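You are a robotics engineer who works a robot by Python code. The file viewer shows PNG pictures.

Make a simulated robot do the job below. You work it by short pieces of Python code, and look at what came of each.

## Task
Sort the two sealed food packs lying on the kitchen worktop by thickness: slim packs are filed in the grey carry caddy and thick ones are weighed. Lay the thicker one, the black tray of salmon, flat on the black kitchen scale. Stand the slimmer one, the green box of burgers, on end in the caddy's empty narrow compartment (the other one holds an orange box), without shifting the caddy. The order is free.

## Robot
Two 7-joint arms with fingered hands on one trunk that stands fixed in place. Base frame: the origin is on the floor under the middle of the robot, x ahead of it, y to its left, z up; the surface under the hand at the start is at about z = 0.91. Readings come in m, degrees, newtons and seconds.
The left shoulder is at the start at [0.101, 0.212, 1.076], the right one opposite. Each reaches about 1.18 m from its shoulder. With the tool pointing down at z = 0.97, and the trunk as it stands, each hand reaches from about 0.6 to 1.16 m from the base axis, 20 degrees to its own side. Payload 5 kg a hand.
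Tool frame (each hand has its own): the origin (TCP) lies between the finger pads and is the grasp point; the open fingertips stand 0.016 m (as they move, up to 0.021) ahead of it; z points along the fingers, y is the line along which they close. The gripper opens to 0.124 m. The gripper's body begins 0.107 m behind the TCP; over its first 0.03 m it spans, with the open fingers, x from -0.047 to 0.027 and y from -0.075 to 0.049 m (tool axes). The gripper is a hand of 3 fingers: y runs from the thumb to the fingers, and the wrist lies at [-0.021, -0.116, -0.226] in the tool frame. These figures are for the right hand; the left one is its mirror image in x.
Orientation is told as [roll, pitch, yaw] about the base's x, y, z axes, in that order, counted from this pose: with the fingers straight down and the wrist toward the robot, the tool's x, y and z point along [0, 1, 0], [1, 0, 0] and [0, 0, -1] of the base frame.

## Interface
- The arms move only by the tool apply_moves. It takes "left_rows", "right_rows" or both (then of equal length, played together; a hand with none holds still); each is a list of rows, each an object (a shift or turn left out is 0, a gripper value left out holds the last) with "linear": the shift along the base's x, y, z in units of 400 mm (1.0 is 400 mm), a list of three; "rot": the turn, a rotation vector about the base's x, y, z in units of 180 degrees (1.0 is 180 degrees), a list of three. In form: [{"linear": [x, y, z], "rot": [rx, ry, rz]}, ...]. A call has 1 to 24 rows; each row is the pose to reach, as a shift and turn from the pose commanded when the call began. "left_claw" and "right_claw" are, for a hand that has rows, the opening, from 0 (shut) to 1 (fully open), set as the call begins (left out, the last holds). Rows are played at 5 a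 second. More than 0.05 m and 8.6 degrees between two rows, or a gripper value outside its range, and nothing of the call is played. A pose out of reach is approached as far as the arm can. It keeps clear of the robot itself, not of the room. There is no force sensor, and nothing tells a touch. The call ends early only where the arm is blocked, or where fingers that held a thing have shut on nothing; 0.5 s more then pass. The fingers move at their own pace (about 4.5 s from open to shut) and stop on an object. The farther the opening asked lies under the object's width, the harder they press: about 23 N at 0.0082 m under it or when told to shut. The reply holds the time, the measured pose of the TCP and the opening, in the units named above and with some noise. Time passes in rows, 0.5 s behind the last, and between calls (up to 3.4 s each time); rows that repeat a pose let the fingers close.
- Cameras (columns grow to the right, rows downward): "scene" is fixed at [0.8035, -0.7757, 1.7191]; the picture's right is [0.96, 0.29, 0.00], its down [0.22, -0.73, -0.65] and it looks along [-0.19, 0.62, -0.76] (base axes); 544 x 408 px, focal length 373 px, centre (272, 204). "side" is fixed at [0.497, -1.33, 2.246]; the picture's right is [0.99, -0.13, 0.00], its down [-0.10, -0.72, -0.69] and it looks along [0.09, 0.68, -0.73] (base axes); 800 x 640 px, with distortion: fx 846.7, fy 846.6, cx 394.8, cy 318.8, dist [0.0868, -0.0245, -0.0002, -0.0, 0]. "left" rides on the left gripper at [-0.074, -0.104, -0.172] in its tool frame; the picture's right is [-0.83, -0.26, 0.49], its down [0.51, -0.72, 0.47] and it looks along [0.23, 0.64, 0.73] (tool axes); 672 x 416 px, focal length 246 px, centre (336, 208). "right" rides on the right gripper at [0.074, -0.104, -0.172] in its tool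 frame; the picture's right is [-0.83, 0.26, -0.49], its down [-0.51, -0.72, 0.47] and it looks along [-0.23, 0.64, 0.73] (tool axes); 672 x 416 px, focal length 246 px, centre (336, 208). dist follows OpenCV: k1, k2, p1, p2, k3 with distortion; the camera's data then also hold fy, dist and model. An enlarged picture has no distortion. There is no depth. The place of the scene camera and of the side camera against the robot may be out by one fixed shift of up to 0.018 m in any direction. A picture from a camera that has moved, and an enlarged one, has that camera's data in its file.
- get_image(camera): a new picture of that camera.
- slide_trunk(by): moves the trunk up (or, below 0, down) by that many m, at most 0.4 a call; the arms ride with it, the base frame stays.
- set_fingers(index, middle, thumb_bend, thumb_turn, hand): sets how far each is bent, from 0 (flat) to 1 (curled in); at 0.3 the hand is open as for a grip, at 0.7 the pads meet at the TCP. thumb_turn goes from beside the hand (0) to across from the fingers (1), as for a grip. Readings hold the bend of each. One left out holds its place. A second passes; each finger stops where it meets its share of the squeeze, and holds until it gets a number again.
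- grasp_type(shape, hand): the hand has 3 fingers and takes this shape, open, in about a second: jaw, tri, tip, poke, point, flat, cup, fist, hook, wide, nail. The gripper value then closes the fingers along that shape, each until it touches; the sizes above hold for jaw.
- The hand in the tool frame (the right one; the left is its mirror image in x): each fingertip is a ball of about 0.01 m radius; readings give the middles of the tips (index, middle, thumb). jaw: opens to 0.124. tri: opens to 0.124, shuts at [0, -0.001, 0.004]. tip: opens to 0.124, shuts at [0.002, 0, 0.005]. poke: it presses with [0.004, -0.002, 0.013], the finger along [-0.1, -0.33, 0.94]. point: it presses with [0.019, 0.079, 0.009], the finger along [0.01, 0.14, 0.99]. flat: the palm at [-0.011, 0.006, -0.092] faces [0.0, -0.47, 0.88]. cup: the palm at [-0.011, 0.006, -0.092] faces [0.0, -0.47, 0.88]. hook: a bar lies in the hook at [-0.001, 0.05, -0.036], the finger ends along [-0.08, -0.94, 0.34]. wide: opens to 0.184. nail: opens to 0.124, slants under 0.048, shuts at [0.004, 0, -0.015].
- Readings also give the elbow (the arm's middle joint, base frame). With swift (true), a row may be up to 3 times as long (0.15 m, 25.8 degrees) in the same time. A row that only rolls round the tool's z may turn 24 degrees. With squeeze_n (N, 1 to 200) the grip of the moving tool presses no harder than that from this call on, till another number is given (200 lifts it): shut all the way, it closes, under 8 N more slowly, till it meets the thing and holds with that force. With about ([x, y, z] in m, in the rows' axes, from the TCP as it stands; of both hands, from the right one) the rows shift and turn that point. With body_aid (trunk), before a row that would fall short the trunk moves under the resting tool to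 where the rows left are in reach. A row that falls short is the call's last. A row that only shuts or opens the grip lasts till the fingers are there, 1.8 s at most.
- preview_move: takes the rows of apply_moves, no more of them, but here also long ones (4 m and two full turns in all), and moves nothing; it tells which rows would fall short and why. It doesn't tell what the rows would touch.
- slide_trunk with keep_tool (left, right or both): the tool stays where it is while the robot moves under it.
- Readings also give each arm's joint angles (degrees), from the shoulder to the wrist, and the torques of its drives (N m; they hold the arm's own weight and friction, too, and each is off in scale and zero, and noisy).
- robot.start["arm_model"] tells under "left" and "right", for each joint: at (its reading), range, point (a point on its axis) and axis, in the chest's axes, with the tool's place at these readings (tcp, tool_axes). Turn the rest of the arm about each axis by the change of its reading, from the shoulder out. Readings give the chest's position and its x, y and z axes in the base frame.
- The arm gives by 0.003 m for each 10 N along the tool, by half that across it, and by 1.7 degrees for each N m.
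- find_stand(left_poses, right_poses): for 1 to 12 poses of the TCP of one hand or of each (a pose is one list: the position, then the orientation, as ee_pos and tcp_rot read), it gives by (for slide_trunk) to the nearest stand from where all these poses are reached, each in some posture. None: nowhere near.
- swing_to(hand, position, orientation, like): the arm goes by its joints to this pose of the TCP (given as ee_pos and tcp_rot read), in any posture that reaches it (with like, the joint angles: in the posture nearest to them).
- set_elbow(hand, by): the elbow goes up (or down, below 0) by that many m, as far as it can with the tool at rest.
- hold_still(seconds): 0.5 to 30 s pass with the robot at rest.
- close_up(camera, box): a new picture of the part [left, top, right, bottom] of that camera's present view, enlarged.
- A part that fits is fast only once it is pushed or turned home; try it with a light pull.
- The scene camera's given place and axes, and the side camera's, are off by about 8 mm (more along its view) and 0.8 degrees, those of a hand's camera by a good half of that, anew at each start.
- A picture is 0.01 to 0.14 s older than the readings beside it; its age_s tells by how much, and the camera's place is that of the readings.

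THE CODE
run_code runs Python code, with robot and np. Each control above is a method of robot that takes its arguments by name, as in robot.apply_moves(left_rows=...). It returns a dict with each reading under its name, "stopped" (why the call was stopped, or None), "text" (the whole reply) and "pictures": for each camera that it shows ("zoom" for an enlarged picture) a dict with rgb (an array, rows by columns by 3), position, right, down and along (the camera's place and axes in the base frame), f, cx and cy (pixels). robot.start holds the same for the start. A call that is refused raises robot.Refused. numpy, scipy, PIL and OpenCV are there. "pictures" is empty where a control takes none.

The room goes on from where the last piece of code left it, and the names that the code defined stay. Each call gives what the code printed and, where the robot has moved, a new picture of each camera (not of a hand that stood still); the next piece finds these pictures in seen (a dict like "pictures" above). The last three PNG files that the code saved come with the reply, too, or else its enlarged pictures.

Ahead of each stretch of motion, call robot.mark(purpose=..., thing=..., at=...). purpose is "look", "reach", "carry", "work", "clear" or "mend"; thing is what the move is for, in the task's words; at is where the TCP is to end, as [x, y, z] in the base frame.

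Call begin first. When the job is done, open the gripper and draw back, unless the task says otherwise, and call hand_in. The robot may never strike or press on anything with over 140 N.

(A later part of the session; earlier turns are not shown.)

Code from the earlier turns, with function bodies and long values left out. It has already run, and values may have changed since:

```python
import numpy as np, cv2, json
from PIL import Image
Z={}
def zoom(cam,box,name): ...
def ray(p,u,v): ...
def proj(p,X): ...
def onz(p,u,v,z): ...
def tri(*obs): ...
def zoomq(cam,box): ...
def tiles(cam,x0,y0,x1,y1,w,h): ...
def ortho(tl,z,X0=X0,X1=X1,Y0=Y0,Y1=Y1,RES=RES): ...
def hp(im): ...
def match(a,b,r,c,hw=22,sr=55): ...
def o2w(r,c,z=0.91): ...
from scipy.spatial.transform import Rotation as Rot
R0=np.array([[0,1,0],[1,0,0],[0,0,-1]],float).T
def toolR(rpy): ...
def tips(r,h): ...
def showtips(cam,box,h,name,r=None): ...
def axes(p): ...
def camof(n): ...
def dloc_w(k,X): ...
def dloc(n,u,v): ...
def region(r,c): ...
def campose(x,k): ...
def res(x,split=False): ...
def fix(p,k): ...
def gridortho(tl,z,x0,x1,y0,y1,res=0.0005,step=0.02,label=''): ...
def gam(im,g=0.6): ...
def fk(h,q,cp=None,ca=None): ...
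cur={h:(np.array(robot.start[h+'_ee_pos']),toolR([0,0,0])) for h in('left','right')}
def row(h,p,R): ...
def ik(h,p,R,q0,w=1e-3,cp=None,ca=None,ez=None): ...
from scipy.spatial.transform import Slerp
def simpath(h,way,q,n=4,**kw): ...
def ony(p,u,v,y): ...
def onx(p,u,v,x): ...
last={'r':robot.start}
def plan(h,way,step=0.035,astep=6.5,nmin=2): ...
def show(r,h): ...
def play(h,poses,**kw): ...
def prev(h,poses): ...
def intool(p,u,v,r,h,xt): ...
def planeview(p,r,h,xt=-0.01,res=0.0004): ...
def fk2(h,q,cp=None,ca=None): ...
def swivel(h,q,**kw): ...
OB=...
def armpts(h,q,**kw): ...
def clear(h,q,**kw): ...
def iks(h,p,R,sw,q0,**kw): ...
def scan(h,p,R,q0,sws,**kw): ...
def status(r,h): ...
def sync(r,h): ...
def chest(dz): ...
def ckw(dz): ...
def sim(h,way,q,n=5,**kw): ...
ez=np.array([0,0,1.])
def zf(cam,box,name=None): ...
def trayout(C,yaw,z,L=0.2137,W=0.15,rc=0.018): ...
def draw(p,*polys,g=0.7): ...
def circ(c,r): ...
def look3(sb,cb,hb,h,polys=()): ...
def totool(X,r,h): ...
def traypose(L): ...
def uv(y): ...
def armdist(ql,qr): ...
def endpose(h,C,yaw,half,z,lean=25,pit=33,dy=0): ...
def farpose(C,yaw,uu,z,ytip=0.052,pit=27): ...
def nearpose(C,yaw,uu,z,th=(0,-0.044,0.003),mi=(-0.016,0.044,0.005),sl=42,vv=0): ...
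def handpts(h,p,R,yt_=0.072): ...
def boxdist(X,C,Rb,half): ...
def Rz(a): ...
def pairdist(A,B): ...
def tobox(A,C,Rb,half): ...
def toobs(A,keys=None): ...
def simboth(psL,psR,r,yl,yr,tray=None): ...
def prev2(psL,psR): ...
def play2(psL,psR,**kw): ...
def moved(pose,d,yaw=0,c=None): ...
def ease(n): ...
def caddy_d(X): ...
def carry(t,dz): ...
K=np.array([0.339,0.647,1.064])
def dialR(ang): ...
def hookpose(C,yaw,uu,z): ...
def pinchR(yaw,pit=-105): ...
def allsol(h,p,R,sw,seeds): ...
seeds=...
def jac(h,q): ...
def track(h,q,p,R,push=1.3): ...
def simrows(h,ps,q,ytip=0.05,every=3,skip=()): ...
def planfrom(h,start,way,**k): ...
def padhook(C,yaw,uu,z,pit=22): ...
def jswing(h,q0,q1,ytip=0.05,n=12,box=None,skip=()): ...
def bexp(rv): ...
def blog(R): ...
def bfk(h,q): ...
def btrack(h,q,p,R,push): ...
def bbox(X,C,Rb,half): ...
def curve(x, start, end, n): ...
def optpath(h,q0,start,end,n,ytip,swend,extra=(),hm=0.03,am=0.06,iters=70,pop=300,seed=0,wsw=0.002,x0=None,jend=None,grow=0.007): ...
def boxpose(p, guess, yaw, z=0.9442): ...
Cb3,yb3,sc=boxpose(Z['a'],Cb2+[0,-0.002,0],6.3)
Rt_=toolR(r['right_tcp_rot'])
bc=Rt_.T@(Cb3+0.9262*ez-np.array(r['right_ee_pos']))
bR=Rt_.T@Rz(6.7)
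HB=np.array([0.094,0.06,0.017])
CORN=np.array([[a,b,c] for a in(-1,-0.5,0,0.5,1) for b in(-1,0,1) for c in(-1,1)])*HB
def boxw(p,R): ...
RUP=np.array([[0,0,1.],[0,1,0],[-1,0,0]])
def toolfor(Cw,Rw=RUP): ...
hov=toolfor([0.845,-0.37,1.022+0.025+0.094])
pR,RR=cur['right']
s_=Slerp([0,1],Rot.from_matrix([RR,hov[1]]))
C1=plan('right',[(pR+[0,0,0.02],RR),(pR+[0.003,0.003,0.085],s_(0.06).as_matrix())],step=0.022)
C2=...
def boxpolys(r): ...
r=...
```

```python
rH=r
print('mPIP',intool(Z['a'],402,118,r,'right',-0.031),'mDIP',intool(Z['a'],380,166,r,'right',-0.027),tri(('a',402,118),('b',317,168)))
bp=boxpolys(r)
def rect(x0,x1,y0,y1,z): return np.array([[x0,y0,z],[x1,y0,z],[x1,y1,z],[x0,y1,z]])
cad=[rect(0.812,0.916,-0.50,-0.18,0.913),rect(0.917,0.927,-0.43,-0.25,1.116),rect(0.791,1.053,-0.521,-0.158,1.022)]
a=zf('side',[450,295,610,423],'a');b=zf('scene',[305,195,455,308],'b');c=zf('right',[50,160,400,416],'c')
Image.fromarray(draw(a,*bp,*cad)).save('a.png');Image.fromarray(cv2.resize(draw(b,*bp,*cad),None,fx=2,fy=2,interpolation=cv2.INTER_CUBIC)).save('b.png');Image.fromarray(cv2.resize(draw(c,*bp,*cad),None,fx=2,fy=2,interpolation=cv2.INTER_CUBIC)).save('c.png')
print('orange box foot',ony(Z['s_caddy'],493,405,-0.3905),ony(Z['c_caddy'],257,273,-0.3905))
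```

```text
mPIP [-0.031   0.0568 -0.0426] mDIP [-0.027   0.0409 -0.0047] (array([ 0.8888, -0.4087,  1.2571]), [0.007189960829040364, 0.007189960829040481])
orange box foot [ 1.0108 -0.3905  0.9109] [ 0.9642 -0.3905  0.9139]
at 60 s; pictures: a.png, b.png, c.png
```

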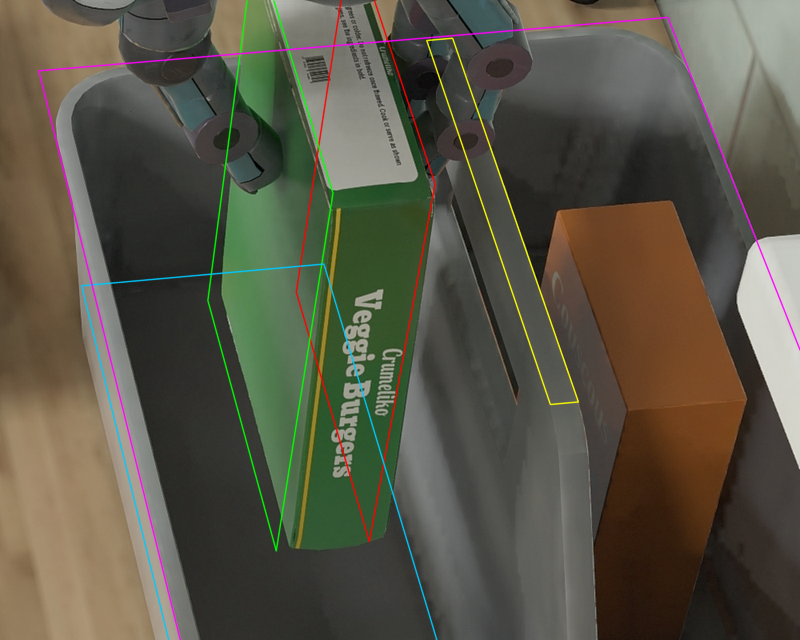

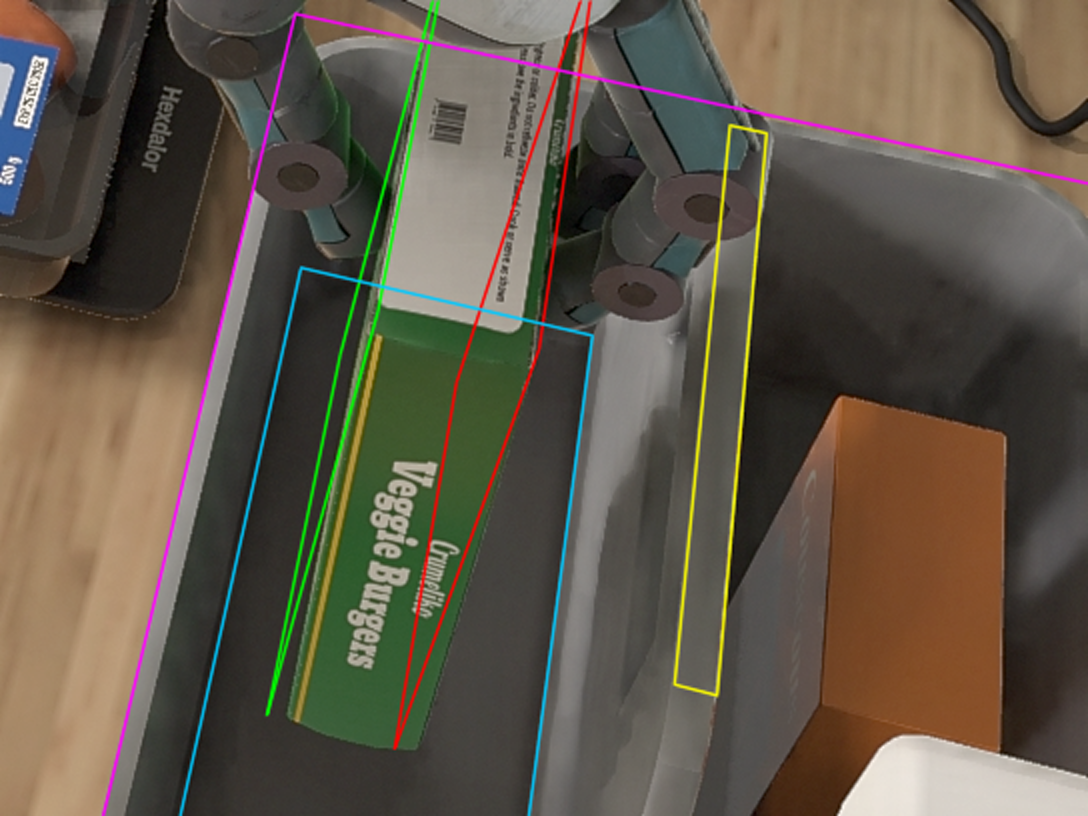

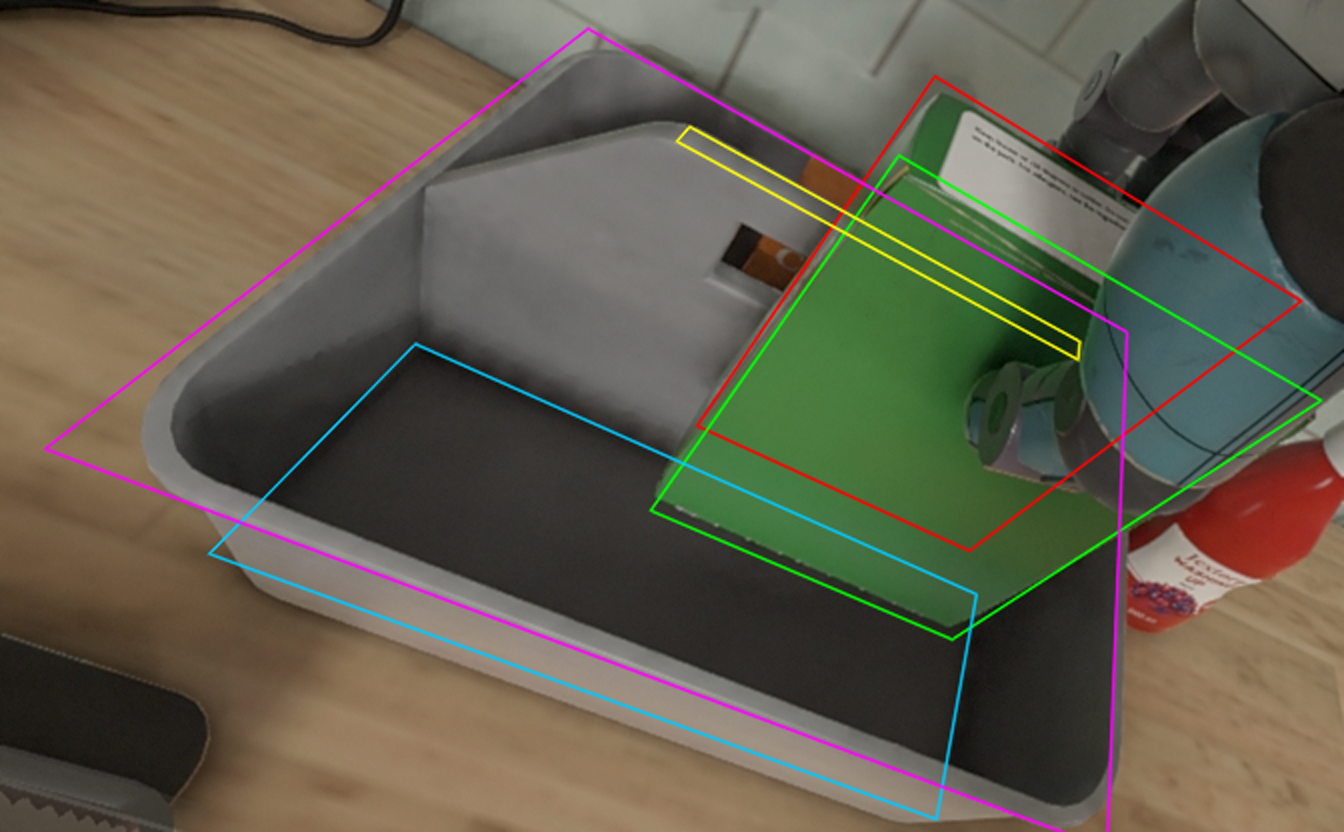

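```python
pm=np.array(r['right_ee_pos']);Rm=toolR(r['right_tcp_rot'])
Cw=pm+Rm@bc+[0.0028,0,0];Rw=Rot.from_euler('y',-1.8,degrees=True).as_matrix()@Rm@bR
print(Cw,Rot.from_matrix(Rw@RUP.T).as_rotvec(degrees=True))
bc=Rm.T@(Cw-pm);bR=Rm.T@Rw
pt,Rt2=toolfor([0.840,-0.37,1.006])
pc=pt+(cur['right'][0]-pm)*0.7;Rc=Rt2@Rm.T@cur['right'][1];print(pt,pc)
ps=plan('right',[(pc+0.07*ez,Rc),(pc+0.006*ez,Rc)],step=0.022)+[(pc+0.0025*ez,Rc),(pc,Rc)]
if prev('right',ps):
    robot.mark(purpose='carry',thing='green box of burgers',at=[float(a) for a in pc])
    r=play('right',ps);status(r,'right')
    look3([440,310,620,454],[290,195,470,330],[120,120,520,400],'right',boxpolys(r)+cad[1:]);
```

```text
[ 0.8466 -0.3694  1.1409] [ 0.0823 -2.0005  0.03  ]
[ 0.8385 -0.3688  1.0654] [ 0.8394 -0.3692  1.0655]
every row is in reach
right fingertips at the last pose, as now bent (base frame): [[0.863, -0.361, 1.065], [0.863, -0.386, 1.065], [0.813, -0.369, 1.055]]
t 62.3 stopped None
   ee_pos [0.8389, -0.3707, 1.068]
   tcp_rot [0.0, -13.0, -0.2]
   opening 0.0288
   shape jaw
   bend [0.61, 0.6, 0.6, 1.0]
   fingertips [[0.0094, 0.0243, 0.0056], [-0.0161, 0.0241, 0.0051], [0.0002, -0.0272, 0.0043]]
   joint angles [52.3, 43.3, -27.0, 92.9, 35.7, -65.9, 23.7]
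   joint torques [33.48, 17.52, 12.03, 9.33, 0.06, 0.77, -0.18]
   elbow [0.2818, -0.5287, 1.1135]
   chest [0.001, 0.0003, 1.3658] [0.9811, -0.0001, -0.1937]
   rows 10 cmd [ 0.8394 -0.3692  1.0655]
   swivel 50.1 clear [(0.143, 'cab', 'wrist'), (0.173, 'top', 'fore')]
at 62 s; pictures: scene, right, side, a.png, b.png, c.png
```

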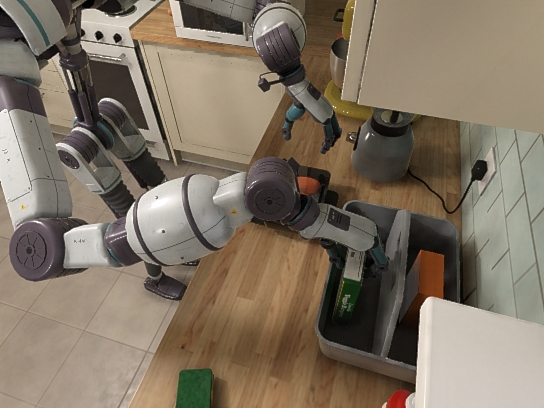

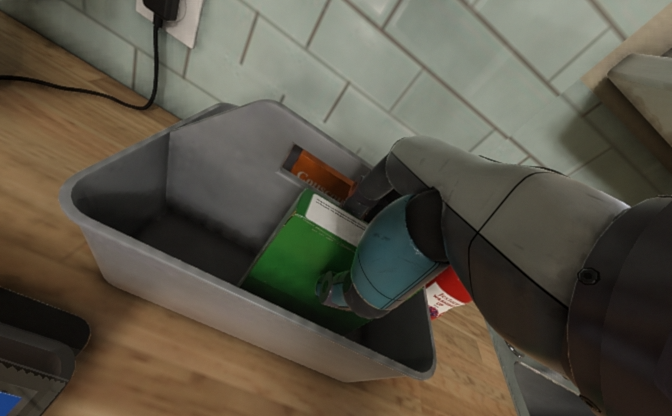

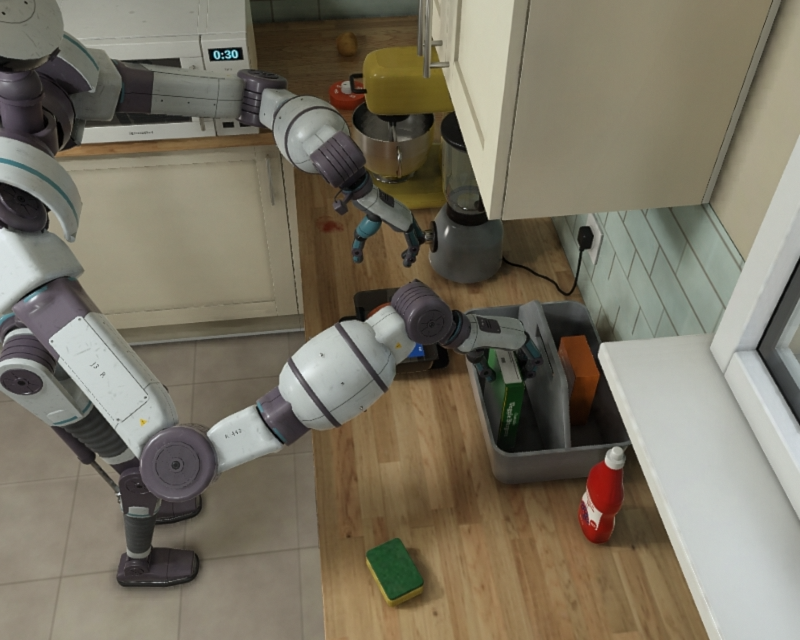

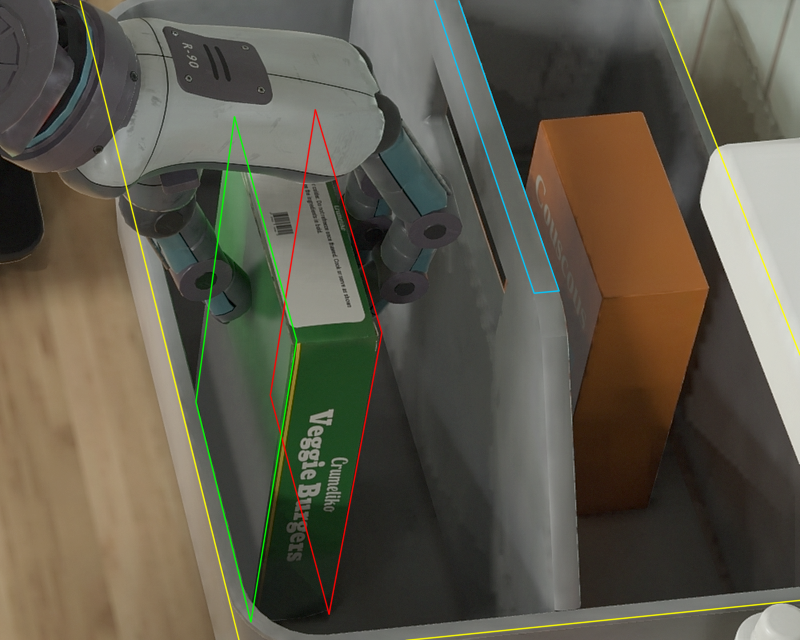

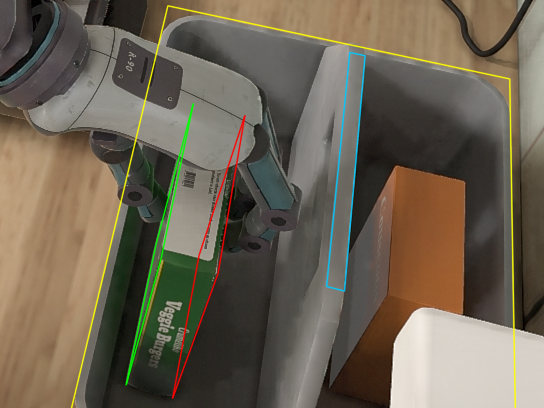

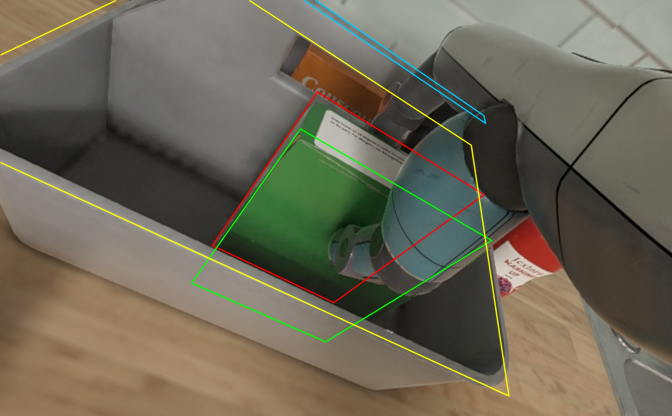

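```python
pR,RR=cur['right']
robot.mark(purpose='clear',thing='green box of burgers',at=[0.66,-0.45,1.16])
r=play('right',[(pR+0.002*ez,RR)]*3,right_claw=0.42)
look3([440,310,620,454],[290,195,470,330],[120,120,520,400],'right',boxpolys(r)+cad[1:]);print(tips(r,'right'))
```

```text
t 63.4 stopped None
   ee_pos [0.8385, -0.3694, 1.0665]
   tcp_rot [0.1, -12.9, 0.0]
   opening 0.0464
   shape jaw
   bend [0.55, 0.54, 0.57, 1.0]
   fingertips [[0.009, 0.0329, 0.0053], [-0.0158, 0.0329, 0.005], [-0.0004, -0.0364, 0.0044]]
   joint angles [52.3, 43.3, -27.0, 92.9, 35.7, -66.0, 23.7]
   joint torques [36.26, 17.58, 13.54, 10.66, -0.22, 1.56, -0.13]
   elbow [0.2815, -0.5283, 1.1084]
   chest [0.0015, 0.0001, 1.3656] [0.9808, 0.0, -0.1948]
   rows 3 cmd [ 0.8394 -0.3692  1.0675]
[[ 0.8717 -0.3604  1.0687]
 [ 0.8717 -0.3852  1.0689]
 [ 0.804  -0.3698  1.0541]]
at 63 s; pictures: scene, right, side, a.png, b.png, c.png
```

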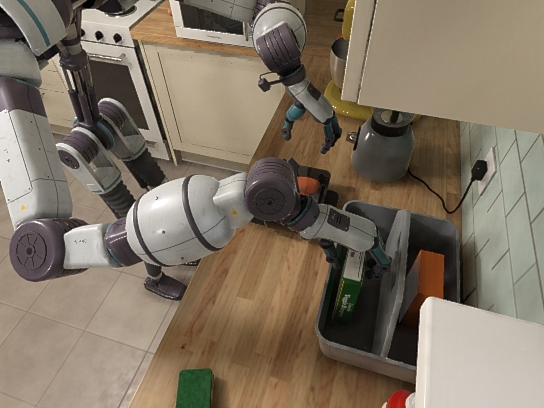

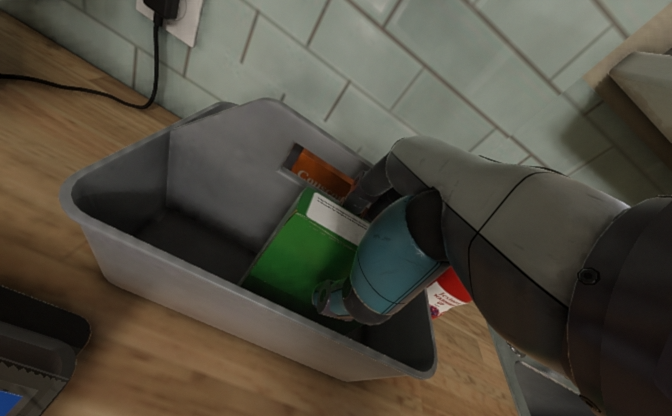

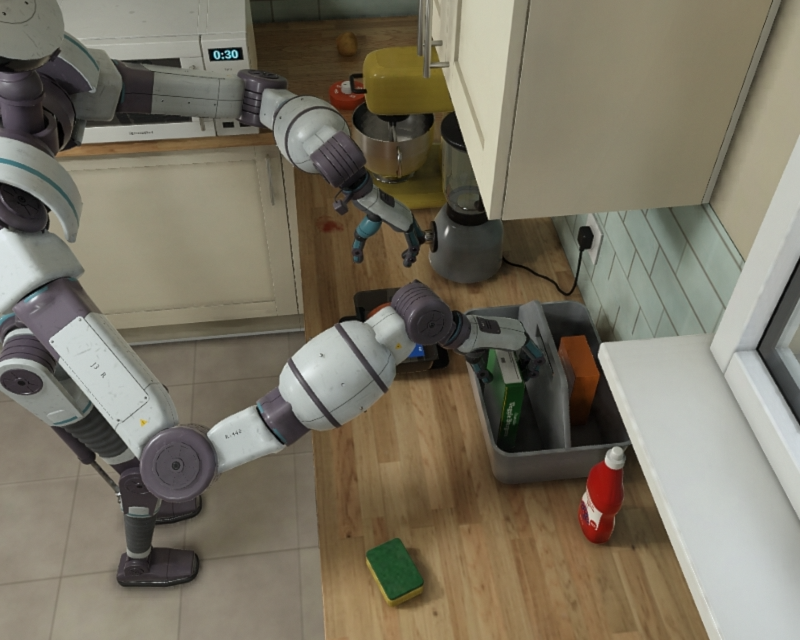

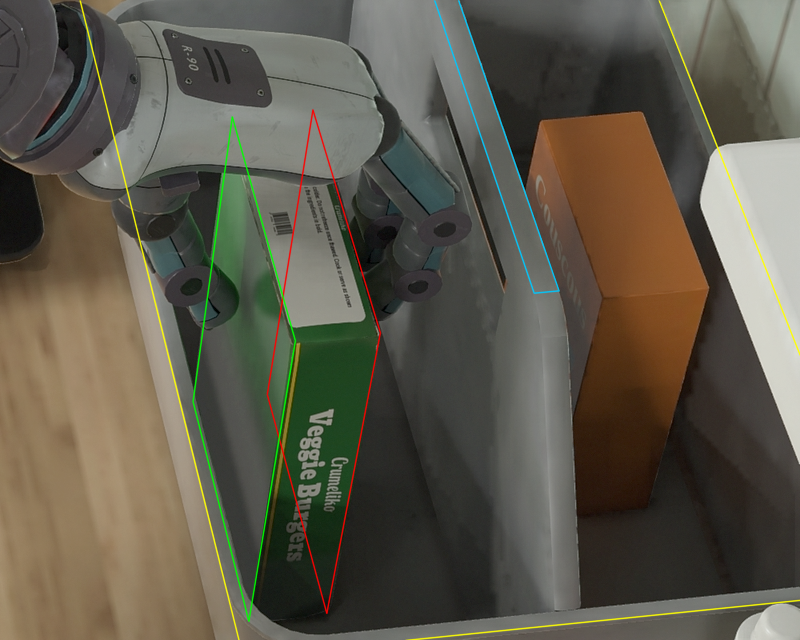

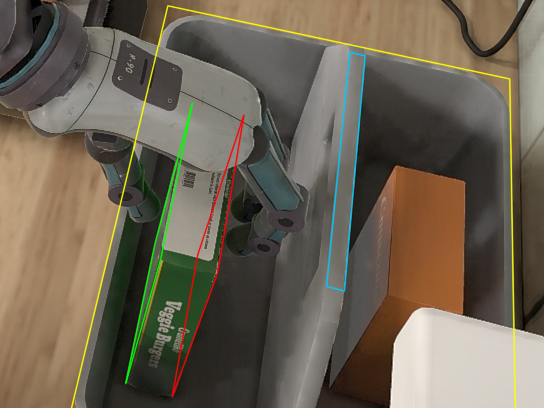

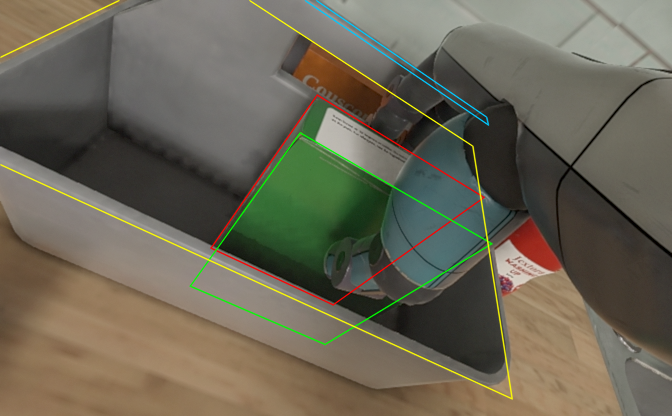

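```python
pR,RR=cur['right']
r=play('right',plan('right',[(pR+[0.0015,0,0.02],RR),(pR+[0.0015,0,0.078],RR)],step=0.025))
if r['stopped'] is None:
    ps=plan('right',[([0.62,-0.46,1.16],RR)],step=0.03)
    simrows('right',ps,r['right_joint angles'],0.06,4)
    r=play('right',ps,right_claw=1.0);status(r,'right')
look3([440,290,650,490],[290,190,490,390],None,'right',cad[1:]);
```

```text
t 65.0 stopped None
   ee_pos [0.8403, -0.3705, 1.144]
   tcp_rot [0.1, -12.9, 0.0]
   opening 0.0513
   shape jaw
   bend [0.53, 0.53, 0.54, 1.0]
   fingertips [[0.0092, 0.0361, 0.0051], [-0.0164, 0.0356, 0.0047], [0.0002, -0.0373, 0.0042]]
   joint angles [58.2, 43.4, -26.1, 93.9, 38.4, -72.7, 22.7]
   joint torques [38.4, 15.95, 13.62, 9.36, -0.29, 1.4, -0.14]
   elbow [0.3057, -0.5291, 1.1413]
   chest [0.0015, -0.0, 1.3656] [0.9808, 0.0, -0.1948]
   rows 5 cmd [ 0.8409 -0.3692  1.1455]
3 [ 0.756 -0.404  1.151] [ 49  53 -20 106  43 -74  26] e 0.0 sw 53 el [ 0.23 -0.58  1.15] (0.034, 'mtip', 'div')
7 [ 0.648 -0.448  1.158] [ 30  67  -6 119  52 -69  31] e 0.0 sw 64 el [ 0.11 -0.65  1.19] (0.124, 'mtip', 'div')
9 [ 0.62 -0.46  1.16] [ 20  71   2 121  54 -66  32] e 0.0 sw 68 el [ 0.08 -0.66  1.21] (0.167, 'mtip', 'caddy')
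t 67.4 stopped None
   ee_pos [0.6189, -0.4593, 1.1602]
   tcp_rot [0.1, -13.1, -0.1]
   opening 0.1167
   shape jaw
   bend [0.3, 0.3, 0.34, 0.98]
   fingertips [[0.0099, 0.0714, 0.0035], [-0.0164, 0.0732, 0.0057], [0.0004, -0.0718, 0.0018]]
   joint angles [18.8, 72.0, 2.6, 121.6, 53.9, -64.7, 32.7]
   joint torques [19.51, 33.13, 15.45, 3.85, -0.36, 1.31, -0.13]
   elbow [0.075, -0.6636, 1.2181]
   chest [0.0014, 0.0001, 1.3659] [0.981, 0.0, -0.1939]
   rows 10 cmd [ 0.62 -0.46  1.16]
   swivel 69.4 clear [(0.273, 'cab', 'wrist'), (0.344, 'top', 'fore')]
at 68 s; pictures: scene, right, side, a.png, b.png
```

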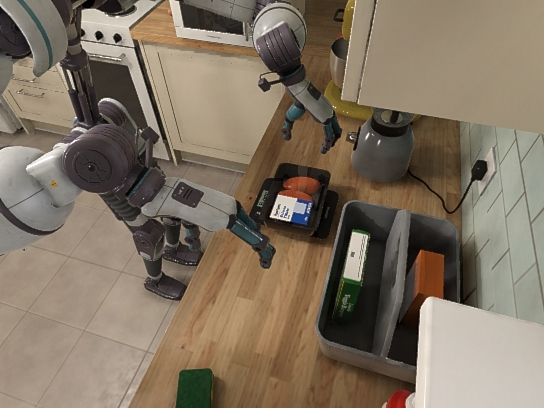

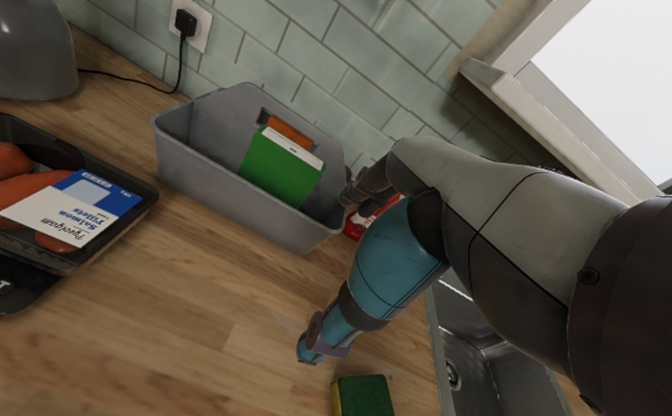

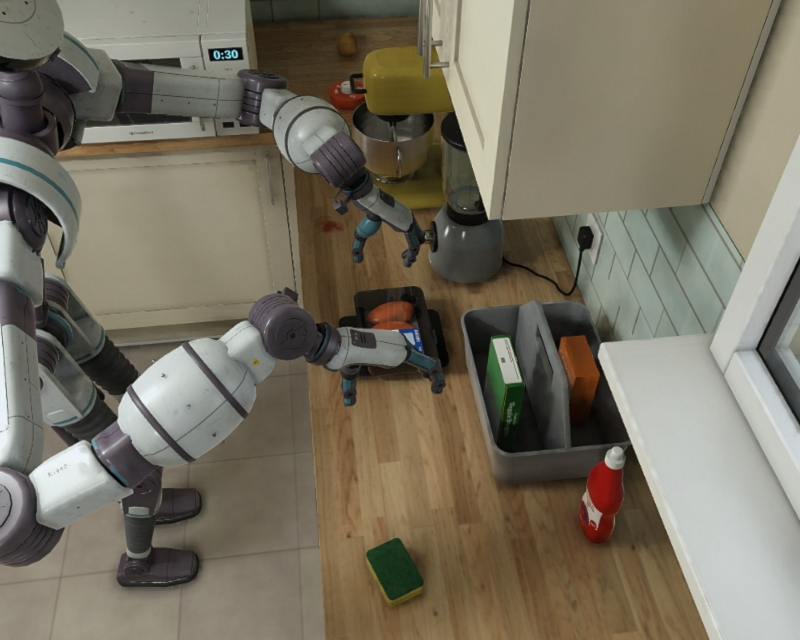

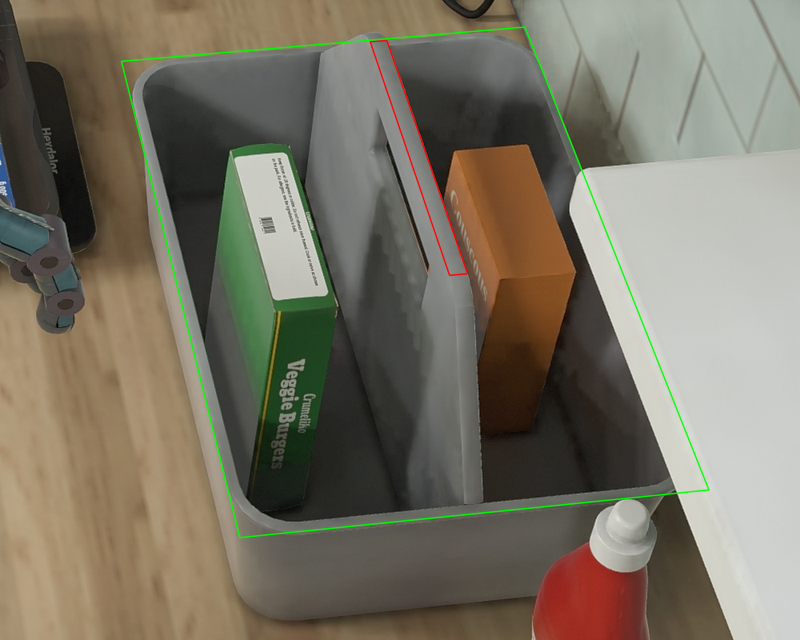

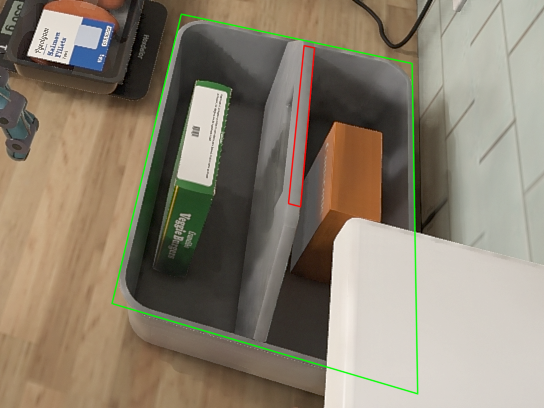

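```python
r=last['r'];KW=dict(cp=r['chest position'],ca=r['chest axes'])
print('face',tri(('s_mw2',367.5,374),('c_mw2',253.5,106)),'mark in',tri(('s_mw2',375.5,361),('c_mw2',257.8,97)),'mark out',tri(('s_mw2',386,340),('c_mw2',265.2,82.5)),'Time',tri(('s_mw2',350,238),('c_mw2',261,8.5)))
def wallview(p,y,c=(0.339,1.064),hw=0.05,res=0.0002):
    zs,xs=np.meshgrid(np.arange(c[1]+hw,c[1]-hw,-res),np.arange(c[0]-hw,c[0]+hw,res),indexing='ij')
    U=proj(p,np.stack([xs,np.full_like(xs,y),zs],-1)).astype(np.float32);im=cv2.remap(p['rgb'],U[...,0]-.5,U[...,1]-.5,cv2.INTER_CUBIC)[:500,:500]
    im=np.clip((im.astype(float)-np.median(im))*2+128,0,255).astype(np.uint8).copy()
    for k in range(0,500,50):
        for l in range(0,500,50): cv2.circle(im,(k,l),3 if k==l==250 else 1,(255,0,0),-1)
    return im
Image.fromarray(np.hstack([wallview(Z[n],0.645) for n in('s_left2','s_mw2','c_mw2')])).save('a.png')
def dialpose(ang,tilt=0,yaw=0,back=0.0,Kc=K):
    R=Rot.from_euler('z',-yaw,degrees=True).as_matrix()@Rot.from_euler('x',-tilt,degrees=True).as_matrix()@dialR(ang);return Kc-back*R[:,2],R
for ang,tilt,yaw in((18,0,0),(18,0,20),(60,0,0),(108,0,0),(108,20,0)):
    for sw in (30,45):
        o=[np.round(q).astype(int).tolist() for q in allsol('left',*dialpose(ang,tilt,yaw),sw,seeds[:3]) if q[5]<0];print(ang,tilt,yaw,sw,o,np.round(fk2('left',o[0],**KW)[0][3],2) if o else '')
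scan('left',*cur['left'],r['left_joint angles'],[20,30,40,50],**KW)
```

```text
face (array([0.341 , 0.6356, 1.0663]), [0.00014379661529518063, 0.0001437966152948219]) mark in (array([0.3453, 0.6322, 1.0742]), [0.00034694568769518143, 0.0003469456876955196]) mark out (array([0.351 , 0.6308, 1.0845]), [0.00043069035130031605, 0.00043069035130036864]) Time (array([0.3402, 0.658 , 1.1178]), [0.00011448943776825617, 0.00011448943776851623])
18 0 0 30 [[-14, 12, 21, 120, -106, -65, 75]] [-0.15  0.32  0.93]
18 0 0 45 [[-18, 23, 14, 120, -98, -78, 72]] [-0.16  0.41  0.96]
18 0 20 30 [[-18, 3, 32, 123, -119, -40, 103]] [-0.18  0.26  0.93]
18 0 20 45 [[-24, 14, 25, 123, -108, -52, 95]] [-0.22  0.34  0.97]
60 0 0 30 [[-19, 7, 28, 131, -78, -39, 21]] [-0.19  0.29  0.94]
60 0 0 45 [[-24, 19, 22, 131, -76, -53, 25]] [-0.21  0.38  0.98]
108 0 0 30 [[-15, 12, 31, 140, -27, -58, -59]] [-0.16  0.33  0.93]
108 0 0 45 [[-22, 24, 27, 140, -30, -65, -45]] [-0.19  0.42  0.98]
108 20 0 30 [[-10, 18, 38, 143, -2, -77, -60]] [-0.11  0.38  0.93]
108 20 0 45 [[-19, 28, 36, 143, -2, -77, -46]] [-0.16  0.46  0.99]
  sw 20 [  47    4  -30  109    7 -113   33]     [0.328 0.224 0.994] [(0.106, 'top', 'elbow'), (0.15, 'blend', 'wrist')]
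  sw 30 [  52   10  -37  109   16 -111   41]     [0.351 0.274 1.019] [(0.11, 'top', 'elbow'), (0.139, 'mixb', 'fore')]
  sw 40 [  57   16  -44  109   24 -109   50]     [0.373 0.32  1.054] [(0.105, 'top', 'elbow'), (0.112, 'mixb', 'fore')]
  sw 50 [  63   21  -53  109   32 -105   58]     [0.393 0.359 1.097] [(0.095, 'mixb', 'fore'), (0.097, 'mixh', 'fore')]
at 68 s; pictures: a.png
```

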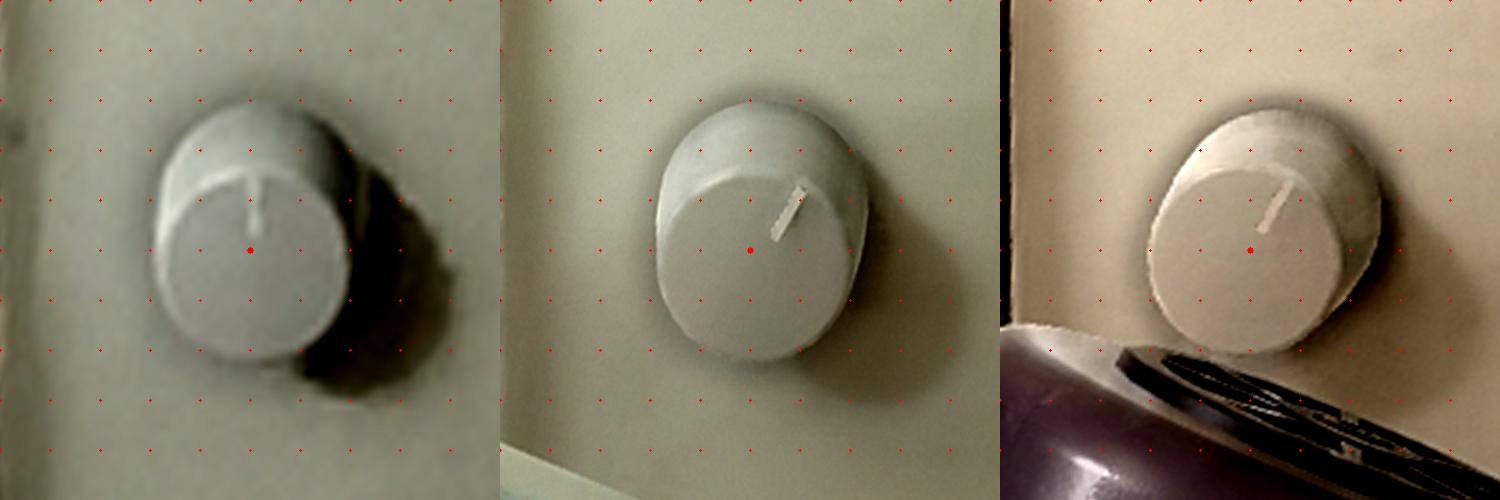

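```python
OB.update({'ltop':([-1,0.635,0],[1.2,1.3,0.909]),'mw':([-0.087,0.655,0.9],[0.398,1.1,1.21]),'mwk':([0.319,0.632,1.044],[0.363,0.7,1.088]),'mwh':([0.24,0.615,0.95],[0.265,0.7,1.15])})
K=np.array([0.341,0.635,1.066])
TR=(np.array([0.664,-0.141,0.951]),np.eye(3),[0.075,0.107,0.0245])
WX=np.tile([0.1,0.1,0.1,0.02,0.02,0.02],3)
res_={}
for ang,sw0 in((60,66),(60,36),(100,66),(100,36)):
    q0=np.array(r['left_joint angles']) if sw0==66 else iks('left',*cur['left'],sw0,r['left_joint angles'],**KW)
    print('ang',ang,'sw0',sw0)
    B3,xl=optpath('left',q0,cur['left'],dialpose(ang,back=0.06,Kc=K),24,0.052,44,extra=[TR],hm=0.04,am=0.085,iters=90)
    q=simrows('left',B3,q0,0.052,3);res_[ang,sw0]=(B3,xl)
```

```text
ang 60 sw0 66
cost 144.39
2 [0.62  0.009 1.138] [ 81  34 -67 122  43 -95  58] e 0.0 sw 70 el [0.41 0.45 1.23] (0.055, 'mPIP', 'blend')
5 [0.589 0.091 1.239] [  90   43  -66  133   46 -100   48] e 0.0 sw 75 el [0.39 0.51 1.3 ] (0.089, 'fore', 'mixh')
8 [0.569 0.208 1.305] [  99   54  -67  138   47 -104   40] e 0.0 sw 79 el [0.33 0.58 1.36] (0.078, 'elbow', 'mw')
11 [0.55  0.34  1.328] [ 103   68  -71  140   44 -104   32] e 0.0 sw 82 el [0.23 0.64 1.38] (0.04, 'itip', 'mixh')
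14 [0.524 0.466 1.307] [102  82 -76 141  35 -99  26] e 0.0 sw 84 el [0.12 0.68 1.37] (0.039, 'itip', 'mixh')
17 [0.481 0.562 1.244] [ 94  94 -84 143  17 -94  30] e 0.0 sw 91 el [0.03 0.69 1.37] (0.047, 'itip', 'mixh')
20 [0.41  0.598 1.147] [  79   95 -100  144  -18 -103   47] e 0.0 sw 106 el [0.01 0.69 1.36] (0.025, 'fore', 'mw')
23 [0.341 0.575 1.066] [  60   81 -110  136  -49 -115   52] e 0.077 sw 121 el [0.1  0.68 1.28] (-0.015, 'elbow', 'mw')
ang 60 sw0 36
cost 10.72
2 [0.662 0.061 0.998] [ 41  28 -35 118  22 -82  42] e 0.0 sw 40 el [0.26 0.42 1.  ] (0.04, 'mPIP', 'blend')
5 [0.65  0.131 0.992] [ 25  35 -31 126  -1 -62  46] e 0.0 sw 43 el [0.15 0.47 0.98] (0.045, 'ttip', 'top')
8 [0.618 0.187 1.037] [ 17  31 -30 133 -33 -68  50] e 0.0 sw 36 el [0.09 0.44 0.95] (0.051, 'ttip', 'top')
11 [0.569 0.252 1.103] [ 18  26 -31 138 -52 -86  39] e 0.0 sw 30 el [0.1  0.41 0.93] (0.039, 'mtip', 'mixb')
14 [0.509 0.336 1.16 ] [  22   23  -26  140  -63 -103   18] e 0.0 sw 28 el [0.14 0.38 0.93] (0.04, 'itip', 'mixh')
17 [0.445 0.434 1.182] [  19   22  -14  141  -68 -105   -2] e 0.0 sw 25 el [0.12 0.38 0.92] (0.079, 'itip', 'mixh')
20 [0.381 0.529 1.142] [  0  29  -1 142 -66 -95   0] e 0.0 sw 34 el [-0.03  0.44  0.94] (0.093, 'mtip', 'mw')
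23 [0.341 0.575 1.066] [-27  37   4 135 -76 -80  26] e 0.0 sw 61 el [-0.19  0.5   1.04] (0.037, 'ttip', 'mwh')
ang 100 sw0 66
cost 52.31
2 [ 0.634 -0.04   1.045] [  80   23  -77  111   36 -103   70] e 0.0 sw 72 el [0.45 0.37 1.2 ] (0.055, 'mPIP', 'blend')
5 [ 0.599 -0.003  1.03 ] [  87   25  -93  119   28 -106   64] e 0.0 sw 84 el [0.46 0.38 1.25] (0.088, 'elbow', 'mixh')
8 [0.568 0.084 1.024] [  94   32 -106  129   23 -104   53] e 0.0 sw 95 el [0.44 0.44 1.3 ] (0.093, 'itip', 'top')
11 [0.545 0.195 1.035] [ 101   43 -115  136   24 -100   41] e 0.0 sw 102 el [0.39 0.52 1.35] (0.092, 'itip', 'top')
14 [0.523 0.312 1.061] [ 108   55 -119  138   31  -99   29] e 0.0 sw 105 el [0.32 0.58 1.38] (0.04, 'mDIP', 'mixb')
17 [0.49  0.422 1.089] [ 115   64 -124  137   35 -104   23] e 0.0 sw 105 el [0.26 0.63 1.4 ] (0.04, 'mPIP', 'mixh')
20 [0.422 0.518 1.094] [ 115   76 -133  141   17 -112   23] e 0.0 sw 107 el [0.17 0.67 1.37] (0.061, 'mPIP', 'mixh')
23 [0.341 0.575 1.066] [  97   88 -137  144  -24 -113   25] e 0.0 sw 116 el [0.06 0.69 1.33] (0.01, 'fore', 'mw')
ang 100 sw0 36
cost 80.0
2 [0.645 0.009 1.137] [  60   21  -38  116   36 -106   36] e 0.0 sw 40 el [0.38 0.36 1.08] (0.046, 'mPIP', 'blend')
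5 [0.595 0.073 1.247] [  74   30  -41  124   52 -110   24] e 0.0 sw 51 el [0.41 0.43 1.19] (0.069, 'mPIP', 'blend')
8 [0.539 0.169 1.323] [  88   43  -47  132   65 -114   14] e 0.0 sw 63 el [0.39 0.52 1.3 ] (0.099, 'fore', 'mixh')
11 [0.498 0.29  1.349] [  97   59  -53  138   69 -113    2] e 0.0 sw 72 el [0.29 0.61 1.37] (0.071, 'elbow', 'mw')
14 [0.476 0.421 1.322] [  98   77  -61  141   62 -107   -6] e 0.0 sw 78 el [0.16 0.67 1.37] (0.072, 'elbow', 'mw')
17 [0.458 0.535 1.248] [ 90  90 -69 140  45 -99  -4] e 0.0 sw 86 el [0.06 0.69 1.37] (0.072, 'elbow', 'mw')
20 [0.413 0.593 1.142] [ 76  95 -83 143  15 -97  13] e 0.0 sw 100 el [0.02 0.69 1.37] (0.046, 'ttip', 'mw')
23 [0.341 0.575 1.066] [  60   89 -100  144  -25 -113   24] e 0.0 sw 115 el [0.05 0.69 1.33] (0.009, 'fore', 'mw')
at 68 s; pictures: none, as the robot has not moved
```

```python
for ang,yaw,sw0 in((45,0,28),(60,0,28),(30,0,28)):
    q0=iks('left',*cur['left'],sw0,r['left_joint angles'],**KW)
    print('ang',ang,'sw0',sw0)
    B3,xl=optpath('left',q0,cur['left'],dialpose(ang,yaw=yaw,back=0.06,Kc=K),24,0.052,46,extra=[TR],hm=0.06,am=0.085,iters=110,x0=res_[60,36][1]*0.8)
    q=simrows('left',B3,q0,0.052,3);res_[ang,sw0]=(B3,xl)
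    simrows('left',planfrom('left',B3[-1],[dialpose(ang,back=-0.003,Kc=K),dialpose(ang-31,back=-0.003,Kc=K)]),q,0.035,3,skip=('mwk','mw'))
```

```text
ang 45 sw0 28
cost 8.82
2 [0.641 0.06  1.039] [ 40  23 -33 123  14 -94  37] e 0.0 sw 34 el [0.27 0.38 0.98] (0.046, 'mPIP', 'blend')
5 [0.616 0.134 1.052] [ 27  32 -32 134 -10 -79  43] e 0.0 sw 39 el [0.16 0.45 0.97] (0.082, 'mDIP', 'blend')
8 [0.581 0.197 1.088] [ 21  31 -35 139 -40 -84  47] e 0.0 sw 36 el [0.12 0.44 0.95] (0.071, 'mtip', 'mixb')
11 [0.535 0.268 1.129] [ 21  27 -35 139 -61 -98  40] e 0.0 sw 32 el [0.13 0.41 0.94] (0.059, 'mtip', 'mixb')
14 [0.479 0.356 1.161] [  20   22  -26  139  -75 -105   24] e 0.0 sw 26 el [0.12 0.38 0.92] (0.059, 'itip', 'mixh')
17 [0.42  0.453 1.166] [  14   21  -12  138  -80 -102   13] e 0.0 sw 23 el [0.08 0.38 0.91] (0.116, 'iDIP', 'mixh')
20 [0.367 0.539 1.127] [ -4  28  -1 137 -78 -94  19] e 0.0 sw 34 el [-0.05  0.43  0.94] (0.083, 'mtip', 'mw')
23 [0.341 0.575 1.066] [-24  37   1 131 -85 -85  41] e 0.0 sw 60 el [-0.17  0.5   1.03] (0.043, 'ttip', 'mwh')
2 [0.341 0.638 1.066] [-28  40   9 128 -80 -82  47] e 0.0 sw 68 el [-0.18  0.52  1.06] (0.039, 'tIP', 'mwh')
5 [0.341 0.638 1.066] [-24  38   7 124 -86 -86  58] e 0.0 sw 64 el [-0.17  0.51  1.03] (0.04, 'tIP', 'mwh')
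8 [0.341 0.638 1.066] [-19  34   6 120 -93 -92  73] e 0.0 sw 57 el [-0.14  0.48  1.  ] (0.049, 'tIP', 'mwh')
ang 60 sw0 28
cost 9.95
2 [0.639 0.066 1.031] [ 39  24 -32 123  15 -92  35] e 0.0 sw 34 el [0.26 0.39 0.98] (0.046, 'mPIP', 'blend')
5 [0.612 0.141 1.038] [ 25  33 -31 134  -8 -76  39] e 0.0 sw 39 el [0.15 0.45 0.97] (0.083, 'mDIP', 'blend')
8 [0.577 0.198 1.074] [ 20  31 -35 138 -39 -83  41] e 0.0 sw 36 el [0.11 0.44 0.95] (0.073, 'mtip', 'mixb')
11 [0.532 0.263 1.12 ] [ 22  27 -36 139 -60 -99  31] e 0.0 sw 32 el [0.13 0.41 0.94] (0.06, 'mtip', 'mixb')
14 [0.48  0.347 1.158] [  22   22  -27  139  -72 -106   12] e 0.0 sw 26 el [0.13 0.37 0.93] (0.059, 'itip', 'mixh')
17 [0.425 0.445 1.169] [  16   20  -13  139  -76 -103   -3] e 0.0 sw 23 el [0.1  0.37 0.92] (0.104, 'iDIP', 'mixh')
20 [0.372 0.536 1.131] [ -2  28   0 140 -70 -93   1] e 0.0 sw 33 el [-0.04  0.43  0.94] (0.086, 'mtip', 'mw')
23 [0.341 0.575 1.066] [-27  37   5 135 -76 -79  26] e 0.0 sw 60 el [-0.19  0.5   1.04] (0.037, 'ttip', 'mwh')
2 [0.341 0.638 1.066] [-31  39  13 132 -71 -75  31] e 0.0 sw 68 el [-0.2   0.52  1.07] (0.034, 'tIP', 'mwh')
5 [0.341 0.638 1.066] [-28  37  11 128 -80 -78  44] e 0.0 sw 64 el [-0.19  0.5   1.04] (0.034, 'tIP', 'mwh')
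8 [0.341 0.638 1.066] [-23  33   9 123 -90 -83  61] e 0.0 sw 58 el [-0.17  0.48  1.01] (0.042, 'tIP', 'mwh')
ang 30 sw0 28
cost 6.82
2 [0.642 0.055 1.041] [ 41  22 -34 123  11 -95  40] e 0.0 sw 34 el [0.27 0.37 0.99] (0.047, 'mPIP', 'blend')
5 [0.618 0.131 1.057] [ 29  31 -34 134 -12 -81  46] e 0.0 sw 39 el [0.18 0.44 0.97] (0.081, 'mDIP', 'blend')
8 [0.585 0.196 1.093] [ 22  32 -37 138 -42 -84  52] e 0.0 sw 38 el [0.13 0.45 0.96] (0.071, 'mtip', 'mixb')
11 [0.541 0.266 1.131] [ 21  29 -37 138 -65 -96  50] e 0.0 sw 34 el [0.12 0.42 0.94] (0.059, 'itip', 'mixh')
14 [0.487 0.348 1.157] [  19   24  -29  137  -80 -104   41] e 0.0 sw 28 el [0.11 0.39 0.92] (0.059, 'itip', 'mixh')
17 [0.429 0.439 1.157] [  12   21  -15  136  -88 -103   35] e 0.0 sw 24 el [0.06 0.38 0.91] (0.118, 'itip', 'mixh')
20 [0.373 0.527 1.119] [ -3  26  -4 133 -88 -97  40] e 0.0 sw 33 el [-0.05  0.42  0.94] (0.097, 'itip', 'mw')
23 [0.341 0.575 1.066] [-21  36  -1 127 -92 -91  55] e 0.0 sw 57 el [-0.15  0.49  1.01] (0.046, 'itip', 'mwk')
2 [0.341 0.638 1.066] [-24  39   6 124 -86 -89  60] e 0.0 sw 65 el [-0.16  0.52  1.04] (0.046, 'tIP', 'mwh')
5 [0.341 0.638 1.066] [-20  37   5 120 -91 -93  70] e 0.0 sw 60 el [-0.14  0.5   1.02] (0.047, 'tIP', 'mwh')
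8 [0.341 0.638 1.066] [-14  32   5 116 -96 -98  85] e 0.0 sw 51 el [-0.12  0.47  0.98] (0.045, 'mDIP', 'mwh')
at 68 s; pictures: none, as the robot has not moved
```

```python
robot.mark(purpose='mend',thing='microwave time dial turned by the elbow',at=[0.341,0.638,1.066])
r=robot.set_elbow(hand='left',by=-0.168);last['r']=r;show(r,'left');status(r,'left')
KW=dict(cp=r['chest position'],ca=r['chest axes'])
B3,xl=optpath('left',r['left_joint angles'],cur['left'],dialpose(25,back=0.05,Kc=K),24,0.05,42,extra=[TR],hm=0.06,am=0.09,iters=110,x0=res_[30,28][1],wsw=0.004)
q=simrows('left',B3,r['left_joint angles'],0.05,2)
prev('left',B3)
```

```text
t 70.6 stopped None
   ee_pos [0.6564, -0.0194, 1.0514]
   tcp_rot [-0.1, 8.0, -0.3]
   opening 0.082
   shape wide
   bend [0.44, 0.43, 0.44, 0.99]
   fingertips [[-0.0079, 0.0511, 0.0053], [0.0158, 0.0507, 0.0052], [0.0, -0.052, 0.004]]
   joint angles [51.6, 9.8, -36.3, 108.8, 15.7, -111.4, 40.5]
   joint torques [40.99, -6.18, 6.85, 8.16, -0.48, 1.43, -0.12]
   elbow [0.3476, 0.2733, 1.0167]
   chest [0.0008, 0.0009, 1.3664] [0.9804, -0.0001, -0.1968]
   swivel 29.4 clear [(0.11, 'top', 'elbow'), (0.14, 'mixb', 'fore')]
cost 8.33
1 [0.649 0.024 1.043] [  46   17  -36  117   15 -103   41] e 0.0 sw 33 el [0.31 0.33 1.  ] (0.047, 'mPIP', 'blend')
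3 [0.636 0.085 1.044] [ 37  27 -34 128   6 -89  43] e 0.0 sw 38 el [0.24 0.41 0.98] (0.069, 'mPIP', 'blend')
5 [0.621 0.132 1.06 ] [ 30  32 -35 134 -12 -81  48] e 0.0 sw 40 el [0.18 0.45 0.98] (0.084, 'elbow', 'mwh')
7 [0.601 0.174 1.084] [ 25  33 -36 137 -32 -82  53] e 0.0 sw 40 el [0.14 0.45 0.97] (0.087, 'elbow', 'mwh')
9 [0.575 0.217 1.112] [ 22  31 -38 138 -50 -88  54] e 0.0 sw 37 el [0.13 0.44 0.96] (0.062, 'mtip', 'mixb')
11 [0.544 0.265 1.138] [ 22  29 -37 138 -65 -97  52] e 0.0 sw 34 el [0.13 0.43 0.95] (0.059, 'itip', 'mixh')
13 [0.507 0.32  1.158] [  20   26  -33  138  -76 -103   47] e 0.0 sw 31 el [0.12 0.4  0.93] (0.059, 'itip', 'mixh')
15 [0.467 0.382 1.168] [  17   23  -24  137  -83 -104   42] e 0.0 sw 27 el [0.1  0.38 0.92] (0.099, 'itip', 'mixh')
17 [0.426 0.446 1.164] [  12   22  -14  136  -87 -103   39] e 0.0 sw 24 el [0.06 0.38 0.92] (0.135, 'cam', 'mixb')
19 [0.387 0.509 1.142] [  3  24  -6 135 -88 -99  42] e 0.0 sw 28 el [-0.    0.4   0.92] (0.112, 'mtip', 'mw')
21 [0.354 0.563 1.098] [-11  30   0 130 -89 -94  51] e 0.0 sw 42 el [-0.1   0.45  0.97] (0.064, 'ttip', 'mwk')
23 [0.341 0.585 1.066] [-20  35   0 125 -93 -92  60] e 0.0 sw 56 el [-0.15  0.49  1.01] (0.037, 'itip', 'mwk')
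every row is in reach
left fingertips at the last pose, as now bent (base frame): [[0.371, 0.59, 1.109], [0.349, 0.59, 1.119], [0.319, 0.589, 1.019]]
at 73 s; pictures: scene, side
```

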